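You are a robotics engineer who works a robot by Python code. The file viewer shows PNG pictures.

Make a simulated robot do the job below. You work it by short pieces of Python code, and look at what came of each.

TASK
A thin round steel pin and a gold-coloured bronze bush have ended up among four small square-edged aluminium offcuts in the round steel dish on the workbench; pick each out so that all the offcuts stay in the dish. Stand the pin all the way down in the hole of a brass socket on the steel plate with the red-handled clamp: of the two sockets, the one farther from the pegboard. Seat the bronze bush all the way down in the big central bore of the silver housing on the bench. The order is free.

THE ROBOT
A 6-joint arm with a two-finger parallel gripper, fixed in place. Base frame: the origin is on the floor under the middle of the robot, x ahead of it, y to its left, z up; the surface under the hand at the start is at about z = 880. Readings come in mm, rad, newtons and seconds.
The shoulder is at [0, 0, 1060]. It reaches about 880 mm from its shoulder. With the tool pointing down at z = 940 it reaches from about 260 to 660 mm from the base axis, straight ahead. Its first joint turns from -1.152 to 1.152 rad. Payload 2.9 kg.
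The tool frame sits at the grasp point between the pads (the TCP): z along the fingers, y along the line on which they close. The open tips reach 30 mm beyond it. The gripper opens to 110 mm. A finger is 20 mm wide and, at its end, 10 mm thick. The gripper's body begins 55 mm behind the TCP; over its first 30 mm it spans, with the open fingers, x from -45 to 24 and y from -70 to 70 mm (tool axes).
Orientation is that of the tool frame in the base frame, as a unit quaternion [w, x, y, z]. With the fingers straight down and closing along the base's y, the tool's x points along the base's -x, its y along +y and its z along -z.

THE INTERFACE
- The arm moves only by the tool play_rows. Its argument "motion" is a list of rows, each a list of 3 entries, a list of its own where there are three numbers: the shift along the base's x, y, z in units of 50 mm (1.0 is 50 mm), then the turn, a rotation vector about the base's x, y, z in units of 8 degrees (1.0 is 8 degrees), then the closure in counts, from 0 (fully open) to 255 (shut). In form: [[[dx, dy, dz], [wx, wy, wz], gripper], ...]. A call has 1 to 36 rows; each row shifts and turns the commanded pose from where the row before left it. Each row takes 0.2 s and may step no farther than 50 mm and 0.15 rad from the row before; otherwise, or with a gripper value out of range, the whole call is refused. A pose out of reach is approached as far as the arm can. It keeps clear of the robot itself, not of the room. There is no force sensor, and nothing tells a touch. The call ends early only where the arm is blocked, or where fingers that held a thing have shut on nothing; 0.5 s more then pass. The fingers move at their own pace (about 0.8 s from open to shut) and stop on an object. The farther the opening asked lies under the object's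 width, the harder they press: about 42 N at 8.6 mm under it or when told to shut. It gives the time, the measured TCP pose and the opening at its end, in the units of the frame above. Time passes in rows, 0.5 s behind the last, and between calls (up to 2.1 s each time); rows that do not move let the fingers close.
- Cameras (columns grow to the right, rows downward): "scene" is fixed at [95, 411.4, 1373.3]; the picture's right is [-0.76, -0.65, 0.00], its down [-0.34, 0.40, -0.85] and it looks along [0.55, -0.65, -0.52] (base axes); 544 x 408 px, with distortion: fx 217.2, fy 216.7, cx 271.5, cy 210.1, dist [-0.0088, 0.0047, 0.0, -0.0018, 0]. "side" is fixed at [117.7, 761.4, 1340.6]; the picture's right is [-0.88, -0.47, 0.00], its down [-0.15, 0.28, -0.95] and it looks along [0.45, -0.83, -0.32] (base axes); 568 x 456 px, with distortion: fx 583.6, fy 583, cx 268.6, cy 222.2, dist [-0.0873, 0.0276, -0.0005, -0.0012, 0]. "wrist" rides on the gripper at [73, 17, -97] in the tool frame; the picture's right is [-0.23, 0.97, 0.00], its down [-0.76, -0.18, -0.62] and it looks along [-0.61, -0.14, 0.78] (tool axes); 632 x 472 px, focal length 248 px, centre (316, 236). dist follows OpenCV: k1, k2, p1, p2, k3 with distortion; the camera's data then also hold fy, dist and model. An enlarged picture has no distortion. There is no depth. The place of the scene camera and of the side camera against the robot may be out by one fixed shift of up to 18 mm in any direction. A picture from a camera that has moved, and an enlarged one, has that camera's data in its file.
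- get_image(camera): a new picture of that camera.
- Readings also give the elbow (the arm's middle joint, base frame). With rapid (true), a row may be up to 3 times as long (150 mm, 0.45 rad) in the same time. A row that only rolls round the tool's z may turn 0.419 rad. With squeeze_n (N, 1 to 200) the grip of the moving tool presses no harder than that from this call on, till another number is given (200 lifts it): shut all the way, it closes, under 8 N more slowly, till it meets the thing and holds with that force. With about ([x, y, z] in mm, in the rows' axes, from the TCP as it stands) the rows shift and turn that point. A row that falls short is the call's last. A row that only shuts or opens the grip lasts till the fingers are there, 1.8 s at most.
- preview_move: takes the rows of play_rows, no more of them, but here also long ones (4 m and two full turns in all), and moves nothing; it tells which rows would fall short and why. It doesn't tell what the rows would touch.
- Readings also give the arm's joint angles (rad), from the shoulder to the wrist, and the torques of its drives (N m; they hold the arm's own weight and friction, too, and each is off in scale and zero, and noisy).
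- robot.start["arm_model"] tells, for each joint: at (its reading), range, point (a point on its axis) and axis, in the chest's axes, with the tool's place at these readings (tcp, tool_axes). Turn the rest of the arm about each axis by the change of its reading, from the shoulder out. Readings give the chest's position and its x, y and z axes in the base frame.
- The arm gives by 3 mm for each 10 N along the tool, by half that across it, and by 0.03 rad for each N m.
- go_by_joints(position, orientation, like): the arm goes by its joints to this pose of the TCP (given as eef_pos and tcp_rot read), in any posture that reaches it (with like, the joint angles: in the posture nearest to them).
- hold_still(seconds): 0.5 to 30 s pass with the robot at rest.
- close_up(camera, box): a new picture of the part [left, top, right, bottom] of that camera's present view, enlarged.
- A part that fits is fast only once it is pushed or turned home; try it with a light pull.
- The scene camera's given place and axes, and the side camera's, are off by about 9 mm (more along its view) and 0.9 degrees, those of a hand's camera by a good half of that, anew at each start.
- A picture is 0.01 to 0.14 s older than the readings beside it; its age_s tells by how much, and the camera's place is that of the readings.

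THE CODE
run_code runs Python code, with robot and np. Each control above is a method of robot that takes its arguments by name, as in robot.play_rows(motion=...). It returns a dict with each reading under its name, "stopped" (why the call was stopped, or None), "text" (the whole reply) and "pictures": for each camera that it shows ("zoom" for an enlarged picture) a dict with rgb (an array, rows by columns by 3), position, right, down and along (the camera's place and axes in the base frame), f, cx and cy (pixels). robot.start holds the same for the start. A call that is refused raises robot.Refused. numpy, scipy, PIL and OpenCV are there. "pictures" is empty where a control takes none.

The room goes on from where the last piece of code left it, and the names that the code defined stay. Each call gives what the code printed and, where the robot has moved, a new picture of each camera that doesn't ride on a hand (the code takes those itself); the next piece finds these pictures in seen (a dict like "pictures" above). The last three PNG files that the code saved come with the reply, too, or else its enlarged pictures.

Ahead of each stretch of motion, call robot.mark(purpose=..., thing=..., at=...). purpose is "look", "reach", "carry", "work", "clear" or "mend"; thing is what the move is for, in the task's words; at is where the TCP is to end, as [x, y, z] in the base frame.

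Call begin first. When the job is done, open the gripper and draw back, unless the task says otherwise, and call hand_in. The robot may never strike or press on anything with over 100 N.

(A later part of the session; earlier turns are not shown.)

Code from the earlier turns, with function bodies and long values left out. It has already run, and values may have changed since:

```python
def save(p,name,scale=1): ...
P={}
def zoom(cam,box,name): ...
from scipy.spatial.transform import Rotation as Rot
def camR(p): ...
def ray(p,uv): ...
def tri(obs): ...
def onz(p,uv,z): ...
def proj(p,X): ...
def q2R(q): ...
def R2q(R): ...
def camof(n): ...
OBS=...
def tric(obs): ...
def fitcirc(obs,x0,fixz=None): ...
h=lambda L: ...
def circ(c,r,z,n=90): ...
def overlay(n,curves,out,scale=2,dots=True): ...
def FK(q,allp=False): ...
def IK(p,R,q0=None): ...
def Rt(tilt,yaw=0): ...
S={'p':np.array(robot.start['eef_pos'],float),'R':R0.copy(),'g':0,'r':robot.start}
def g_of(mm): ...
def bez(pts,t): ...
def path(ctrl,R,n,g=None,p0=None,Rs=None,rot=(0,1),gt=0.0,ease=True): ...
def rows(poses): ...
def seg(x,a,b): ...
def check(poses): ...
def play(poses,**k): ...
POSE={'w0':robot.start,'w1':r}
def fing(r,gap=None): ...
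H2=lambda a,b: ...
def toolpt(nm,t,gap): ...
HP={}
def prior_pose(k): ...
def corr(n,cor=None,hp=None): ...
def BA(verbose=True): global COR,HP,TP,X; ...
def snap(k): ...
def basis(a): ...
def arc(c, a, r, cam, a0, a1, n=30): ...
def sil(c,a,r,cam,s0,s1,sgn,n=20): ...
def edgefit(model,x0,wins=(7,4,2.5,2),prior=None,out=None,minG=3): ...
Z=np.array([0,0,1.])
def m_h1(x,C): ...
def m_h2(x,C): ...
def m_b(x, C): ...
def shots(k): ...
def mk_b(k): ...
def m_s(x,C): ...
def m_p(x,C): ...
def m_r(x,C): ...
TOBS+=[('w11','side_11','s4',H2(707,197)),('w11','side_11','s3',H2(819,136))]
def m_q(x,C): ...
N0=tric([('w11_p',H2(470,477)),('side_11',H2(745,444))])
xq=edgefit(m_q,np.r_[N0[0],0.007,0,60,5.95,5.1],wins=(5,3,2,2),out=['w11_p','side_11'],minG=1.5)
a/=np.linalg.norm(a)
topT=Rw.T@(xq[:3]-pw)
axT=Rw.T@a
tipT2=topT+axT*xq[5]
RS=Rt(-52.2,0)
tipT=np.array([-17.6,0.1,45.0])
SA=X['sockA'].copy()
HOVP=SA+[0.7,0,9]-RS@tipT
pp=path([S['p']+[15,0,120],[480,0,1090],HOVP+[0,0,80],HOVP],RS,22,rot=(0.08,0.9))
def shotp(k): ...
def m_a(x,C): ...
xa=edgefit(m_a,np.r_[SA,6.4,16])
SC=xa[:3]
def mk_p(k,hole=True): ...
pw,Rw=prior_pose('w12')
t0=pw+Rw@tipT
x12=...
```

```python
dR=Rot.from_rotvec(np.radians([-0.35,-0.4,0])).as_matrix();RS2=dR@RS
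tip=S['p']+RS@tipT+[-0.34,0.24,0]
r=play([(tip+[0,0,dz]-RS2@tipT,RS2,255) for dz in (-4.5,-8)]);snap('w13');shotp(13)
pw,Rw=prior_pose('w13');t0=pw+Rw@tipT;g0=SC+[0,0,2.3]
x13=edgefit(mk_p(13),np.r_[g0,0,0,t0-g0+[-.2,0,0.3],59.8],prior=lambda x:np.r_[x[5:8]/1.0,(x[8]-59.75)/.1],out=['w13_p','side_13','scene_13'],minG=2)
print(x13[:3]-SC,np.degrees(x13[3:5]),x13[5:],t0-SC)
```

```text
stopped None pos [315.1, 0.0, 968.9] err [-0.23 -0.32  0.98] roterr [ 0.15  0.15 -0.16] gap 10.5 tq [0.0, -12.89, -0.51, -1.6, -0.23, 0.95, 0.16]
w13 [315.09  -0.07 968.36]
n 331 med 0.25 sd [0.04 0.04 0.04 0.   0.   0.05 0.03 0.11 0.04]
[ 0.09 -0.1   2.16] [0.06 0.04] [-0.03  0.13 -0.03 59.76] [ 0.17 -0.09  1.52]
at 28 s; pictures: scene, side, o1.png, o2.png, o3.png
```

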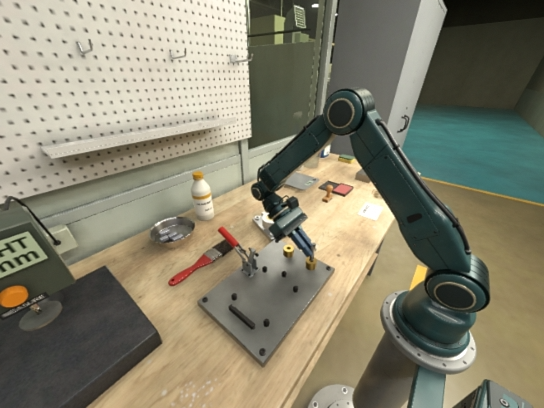

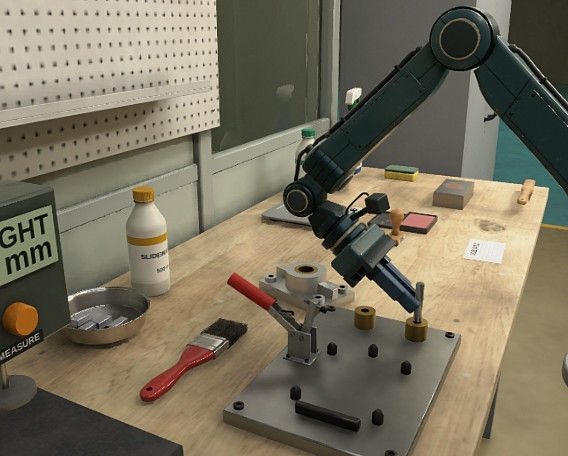

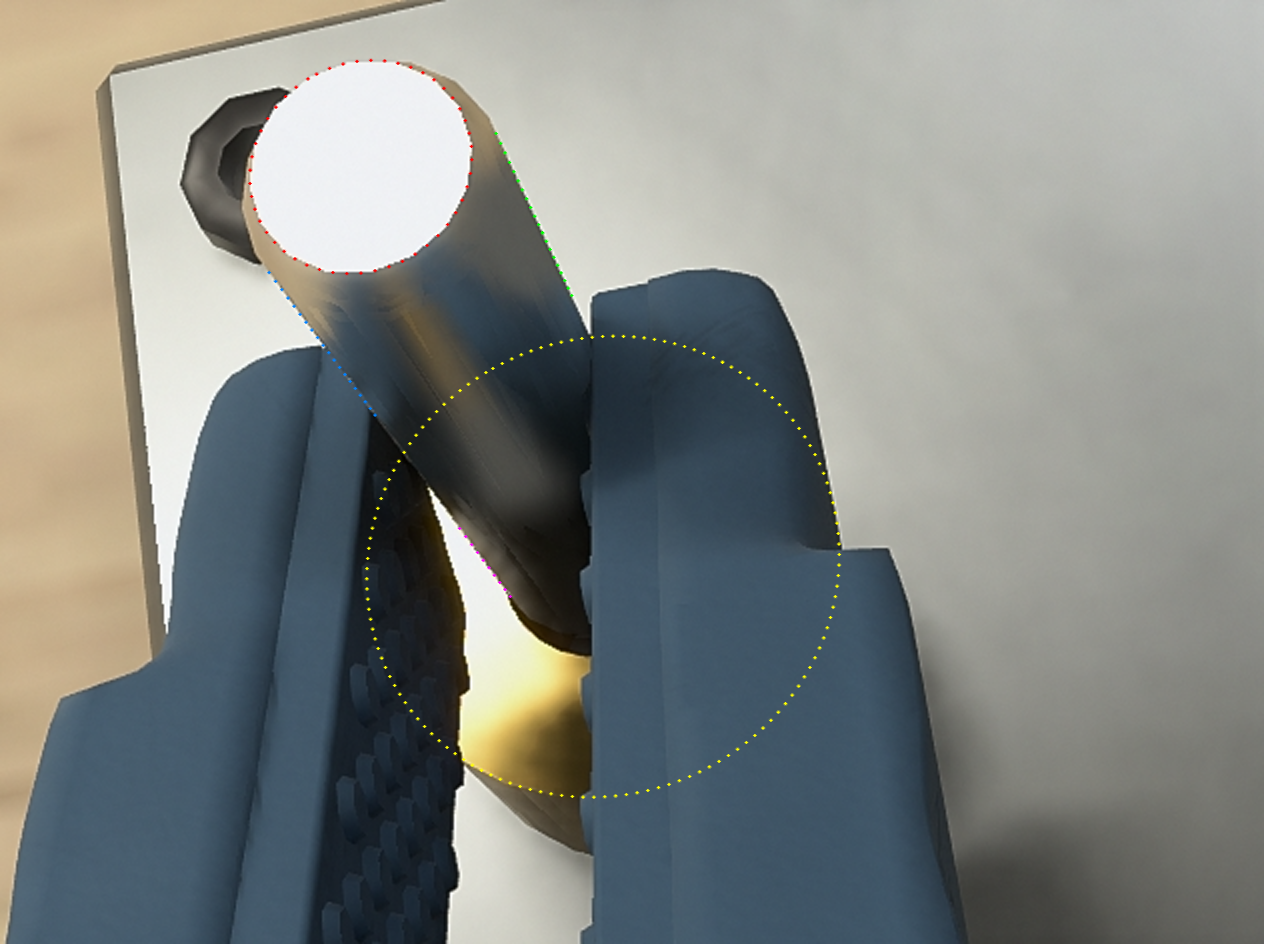

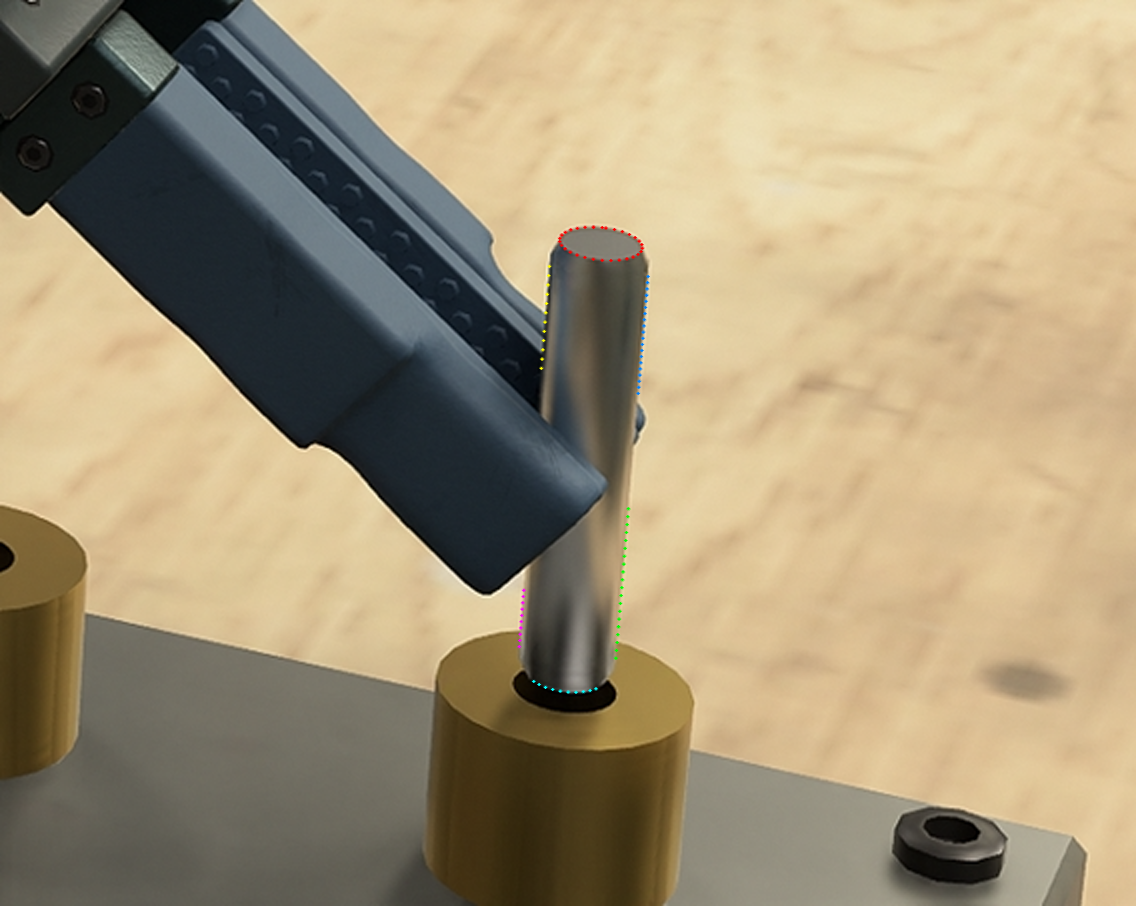

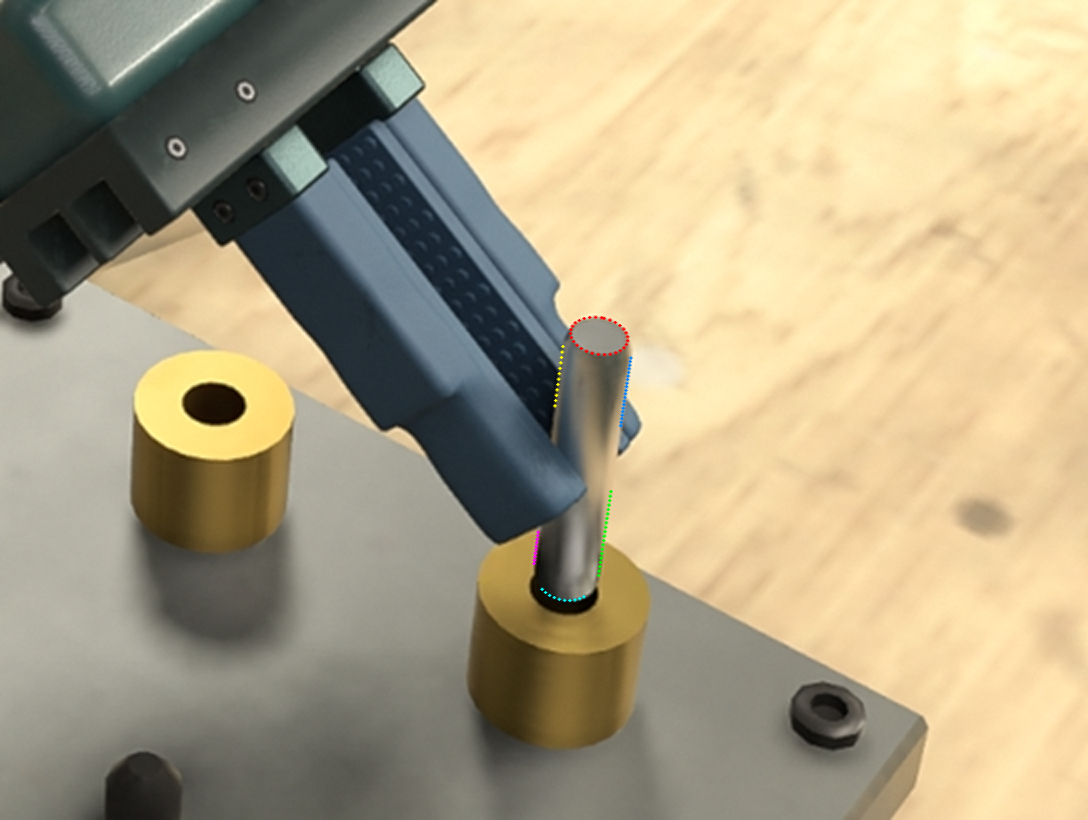

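```python
p=S['p']+[-0.08,0.08,0]
r=play([(p+[0,0,dz],RS2,255) for dz in (-2,-4.5,-7.5)])
if r['eef_pos'][2]-S['p'][2]<2.2 and r['finger_gap']>9.5:
    r=play([(p+[0,0,dz],RS2,255) for dz in (-10.5,-13.5,-15.7)])
snap('w14');shotp(14);save(P['w14_p'],'a.png');save(P['side_14'],'b.png');save(P['scene_14'],'c.png')
```

```text
stopped None pos [314.4, 0.0, 960.0] err [-0.85 -0.4  -0.42] roterr [-0.06  0.15 -0.06] gap 10.5 tq [0.04, -12.86, -0.44, -1.71, -0.12, 0.93, 0.11]
stopped None pos [313.8, 0.1, 953.2] err [-1.45 -0.3   0.98] roterr [ 0.04  0.15 -0.11] gap 10.5 tq [0.16, -13.32, -0.33, -1.7, -0.15, 0.96, 0.14]
w14 [314.29   0.22 952.57]
at 30 s; pictures: scene, side, a.png, b.png, c.png
```

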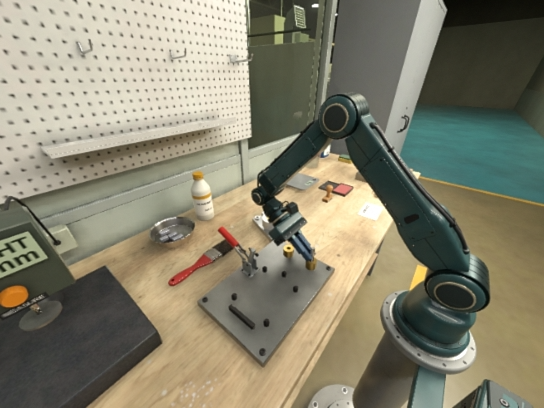

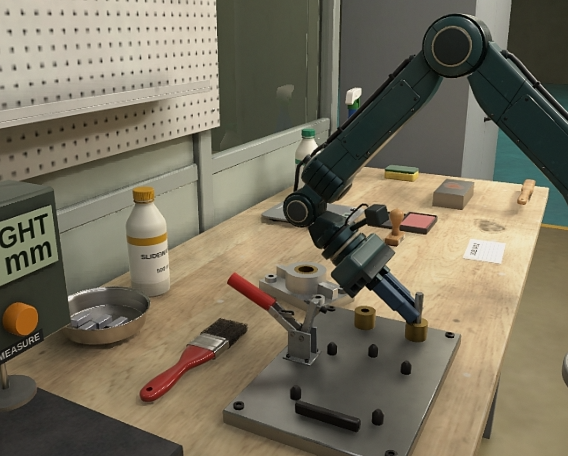

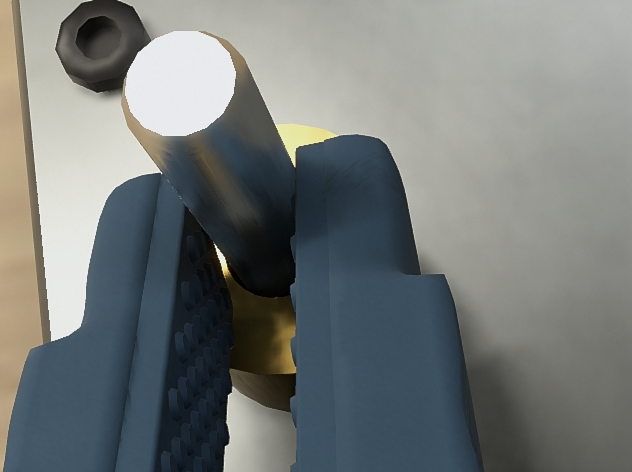

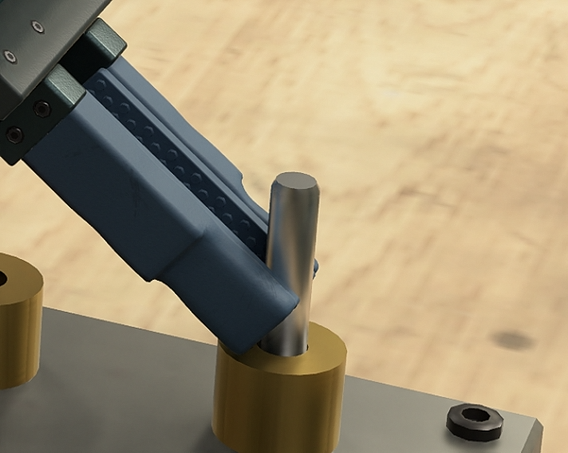

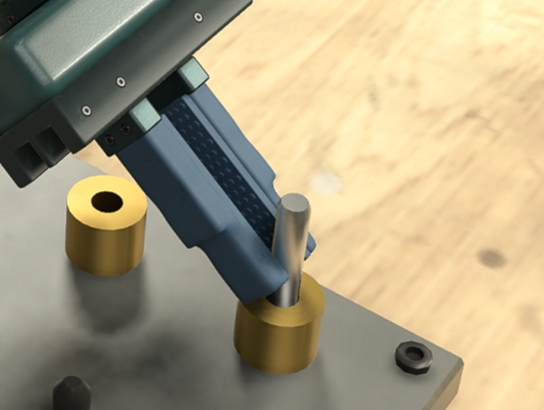

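```python
robot.mark(purpose='clear',thing='steel pin',at=S['p'].tolist())
r=play([(S['p'],RS2,g_of(24))]);snap('w15');shotp(15);save(P['w15_p'],'a.png');save(P['side_15'],'b.png',2);save(P['scene_15'],'c.png',2)
```

```text
stopped None pos [313.8, 0.1, 953.2] err [-1.45 -0.3   0.98] roterr [ 0.04  0.15 -0.11] gap 24.4 tq [0.17, -13.41, -0.27, -1.81, -0.08, 0.96, 0.12]
w15 [314.29   0.22 952.57]
at 31 s; pictures: scene, side, a.png, b.png, c.png
```

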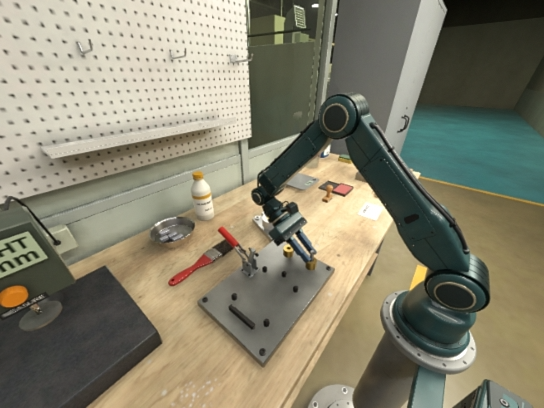

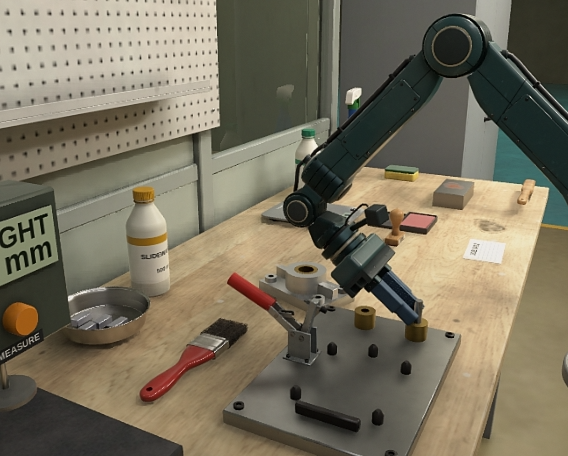

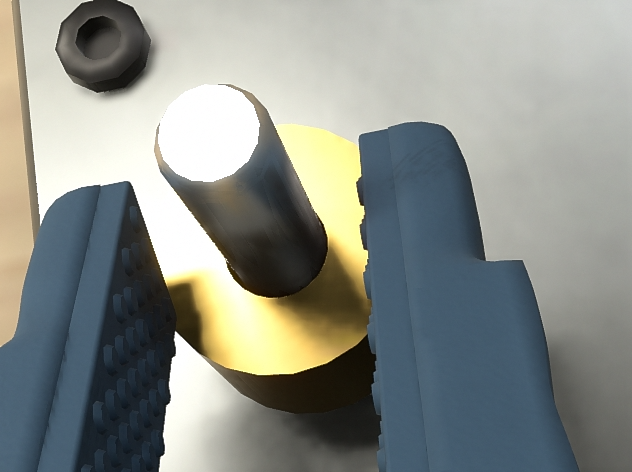

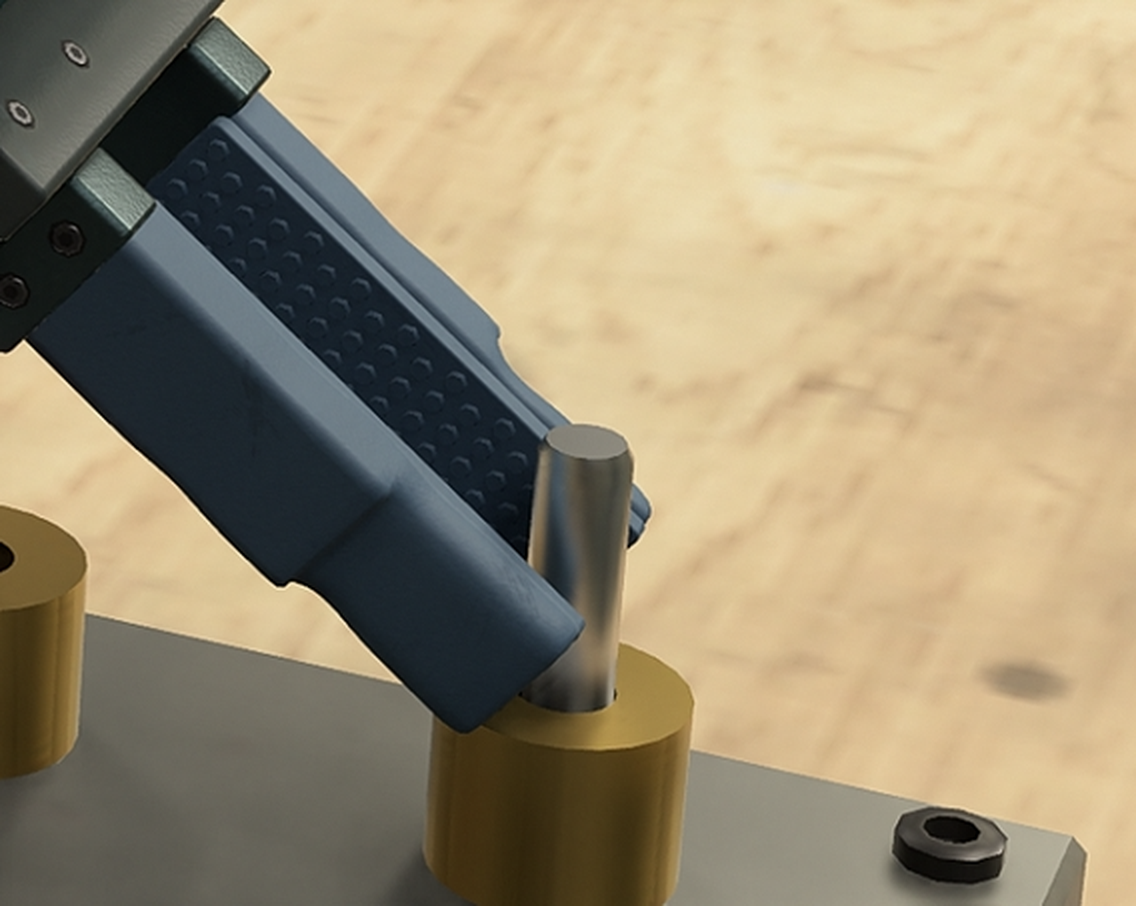

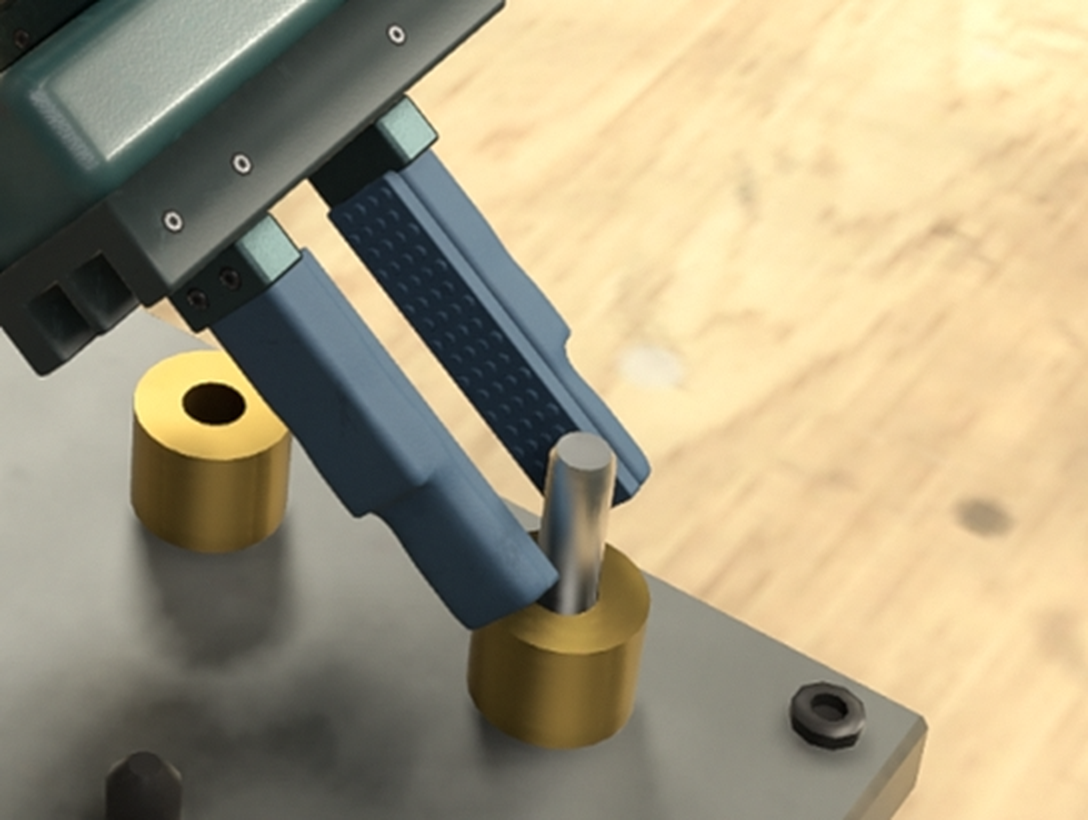

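```python
def m_f(x,C):
    L=[];o=x[4:7]
    for n in ['side_15','scene_15']: L+=[(n,arc(x[:3],Z,5,C(n),-180,175,30))]
    for n in ['scene_15','side_sock']: L+=[(n,arc(SC-[0,0,x[3]],Z,15.92,C(n),-80,80,30))]
    n='w15_p';L+=[(n,arc(x[:3]+o,Z,5,C(n),-180,175,40)),(n,arc(SC+o,Z,15.92,C(n),-180,178,90))]
    return L
xf=edgefit(m_f,np.r_[SC+[0,0,36],24.5,-.5,.3,0],wins=(8,5,3,2),prior=lambda x:x[4:7],out=['side_15','side_sock'],minG=2)
print('top above socket',xf[:3]-SC,'socket height',xf[3],'pin depth',59.75-(xf[2]-SC[2]))
pp=path([S['p']+[12,0,25],S['p']+[45,-25,110]],RS2,8,g=0,gt=0.3);check(pp)
```

```text
n 206 med 0.24 sd [0.03 0.04 0.04 0.04 0.04 0.04 0.13]
top above socket [-0.26 -0.01 34.87] socket height 24.96176777358013 pin depth 24.878035289005425
IK err 3 2.5824831596477695
{'handle': (67, 'b1', 0), 'clamparm': (23, 'b1', 0), 'bottle': (204, 'w2', 5)} max step 22.686416625363314 1.5205843849221543e-16 q [ 0.07  0.64  0.    1.52 -0.18  1.89  0.14]
would fall short: row 4, 5, 6, 7, 8 (row 4: the arm can't take that pose from this posture; short by 5.0 mm and 0.0 rad; another posture of the arm reaches the last pose)
at 31 s; pictures: scene, side, o1.png, o2.png
```

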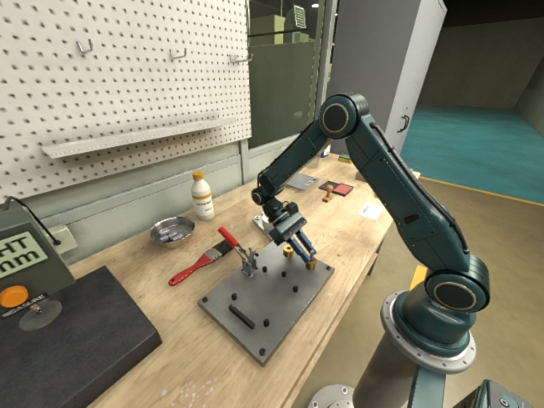

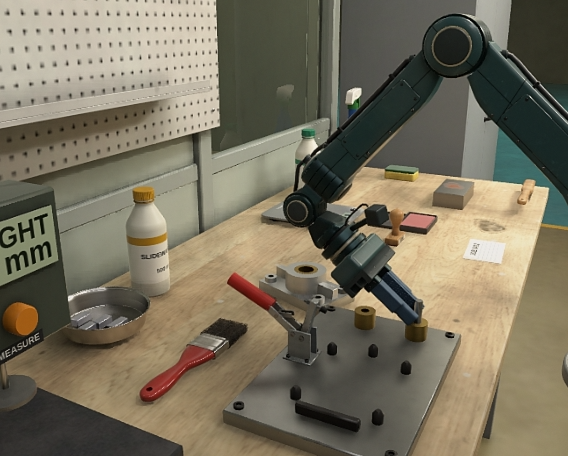

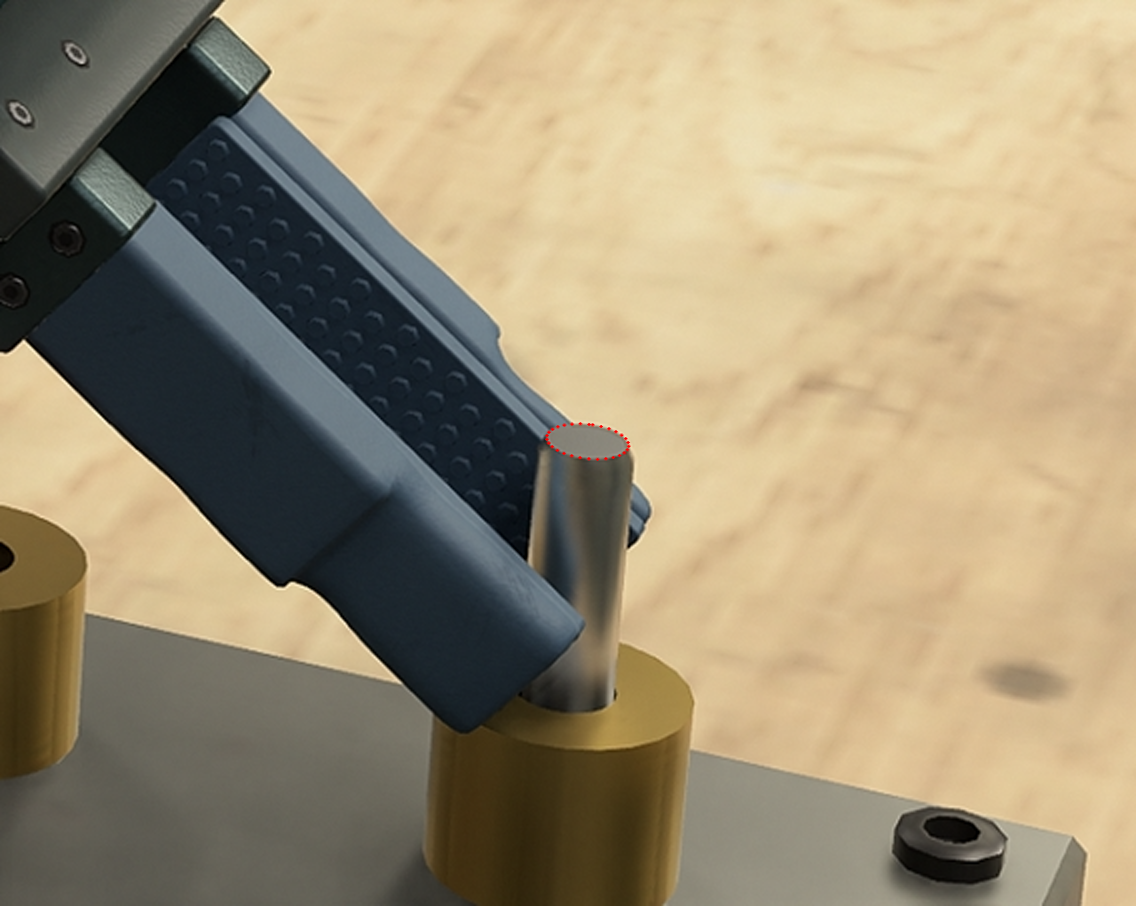

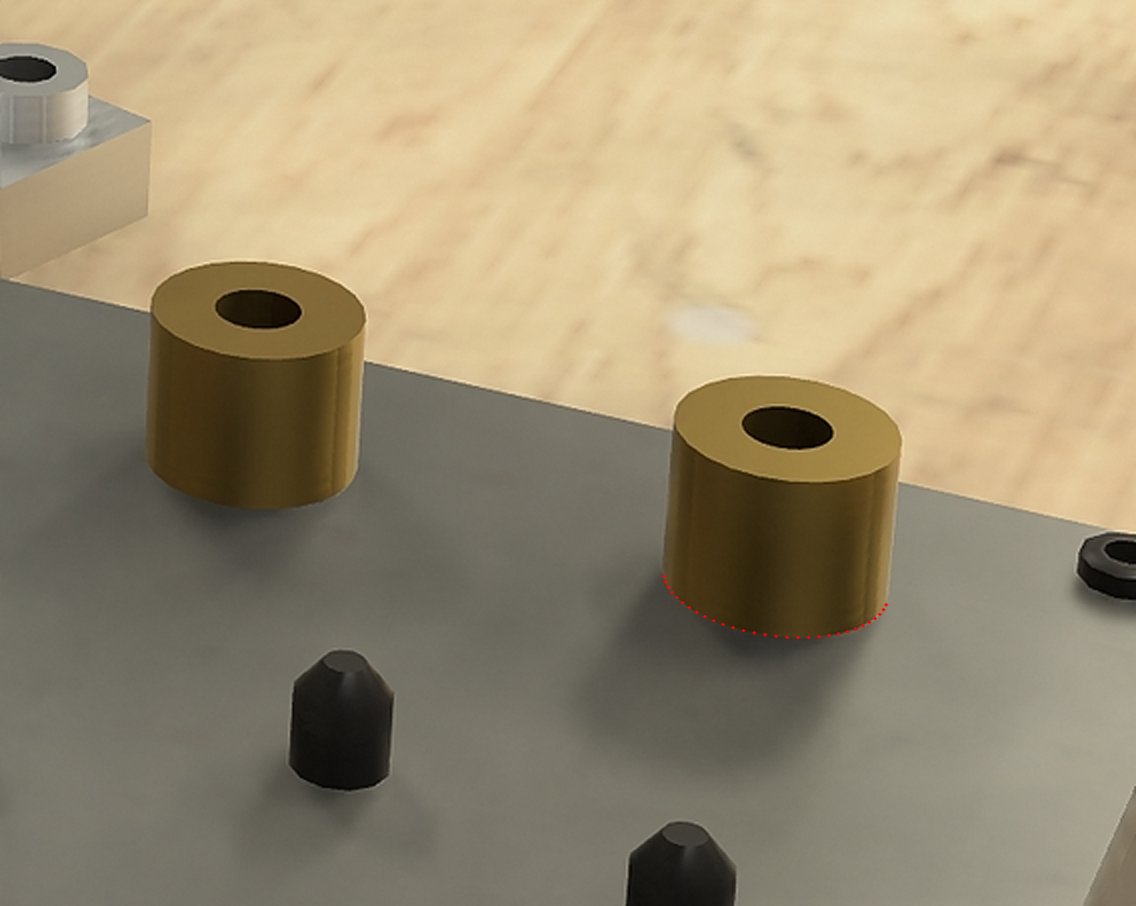

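```python
e=S['p']+[35,-0.4,115]
pp=path([S['p']+[14,-0.4,25],e],Rt(-45,0),8,g=0,gt=0.3,rot=(0.1,1));check(pp)
if 'every row' in robot.preview_move(motion=rows(pp))['text']:
    robot.mark(purpose='clear',thing='steel pin',at=e.tolist());r=play(pp)
    zoom('side',[260,235,450,387],'side_end');zoom('scene',[145,208,200,250],'scene_end');zoom('side',[370,262,464,340],'side_16')
```

```text
{'handle': (67, 'b1', 0), 'clamparm': (23, 'b1', 0), 'bottle': (213, 'w2', 1)} max step 22.290468701552015 0.0215344627180265 q [-0.    0.55  0.    1.61  0.    1.77 -0.  ]
every row is in reach
stopped None pos [348.9, -1.4, 1068.0] err [-1.35 -1.4   0.78] roterr [ 0.12 -0.08 -0.3 ] gap 109.7 tq [0.2, -12.01, -0.41, -3.17, -0.18, 0.87, 0.18]
at 33 s; pictures: scene, side, side_end.png, scene_end.png, side_16.png
```

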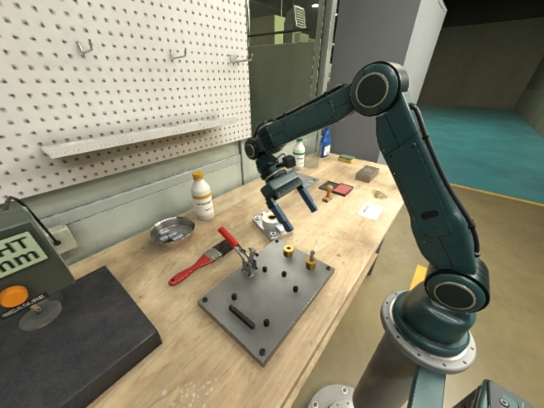

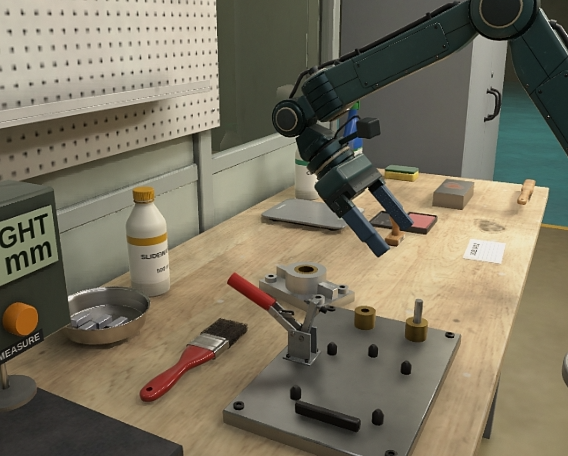

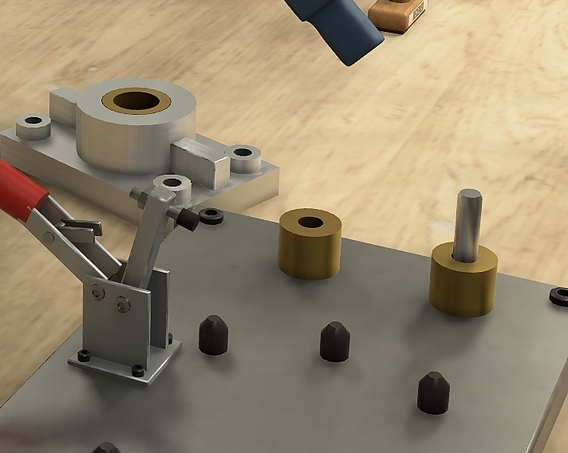

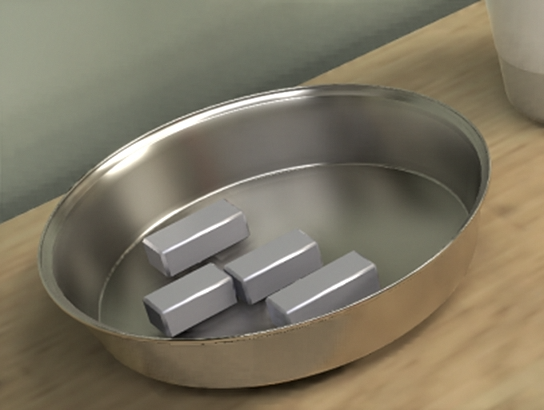

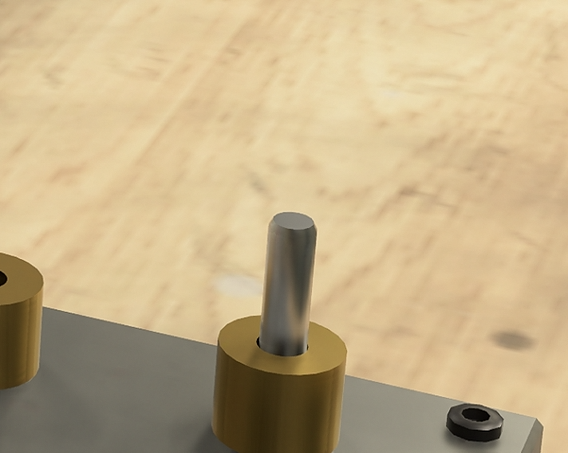

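Request:
hand_in()

```text
Handed in.
```

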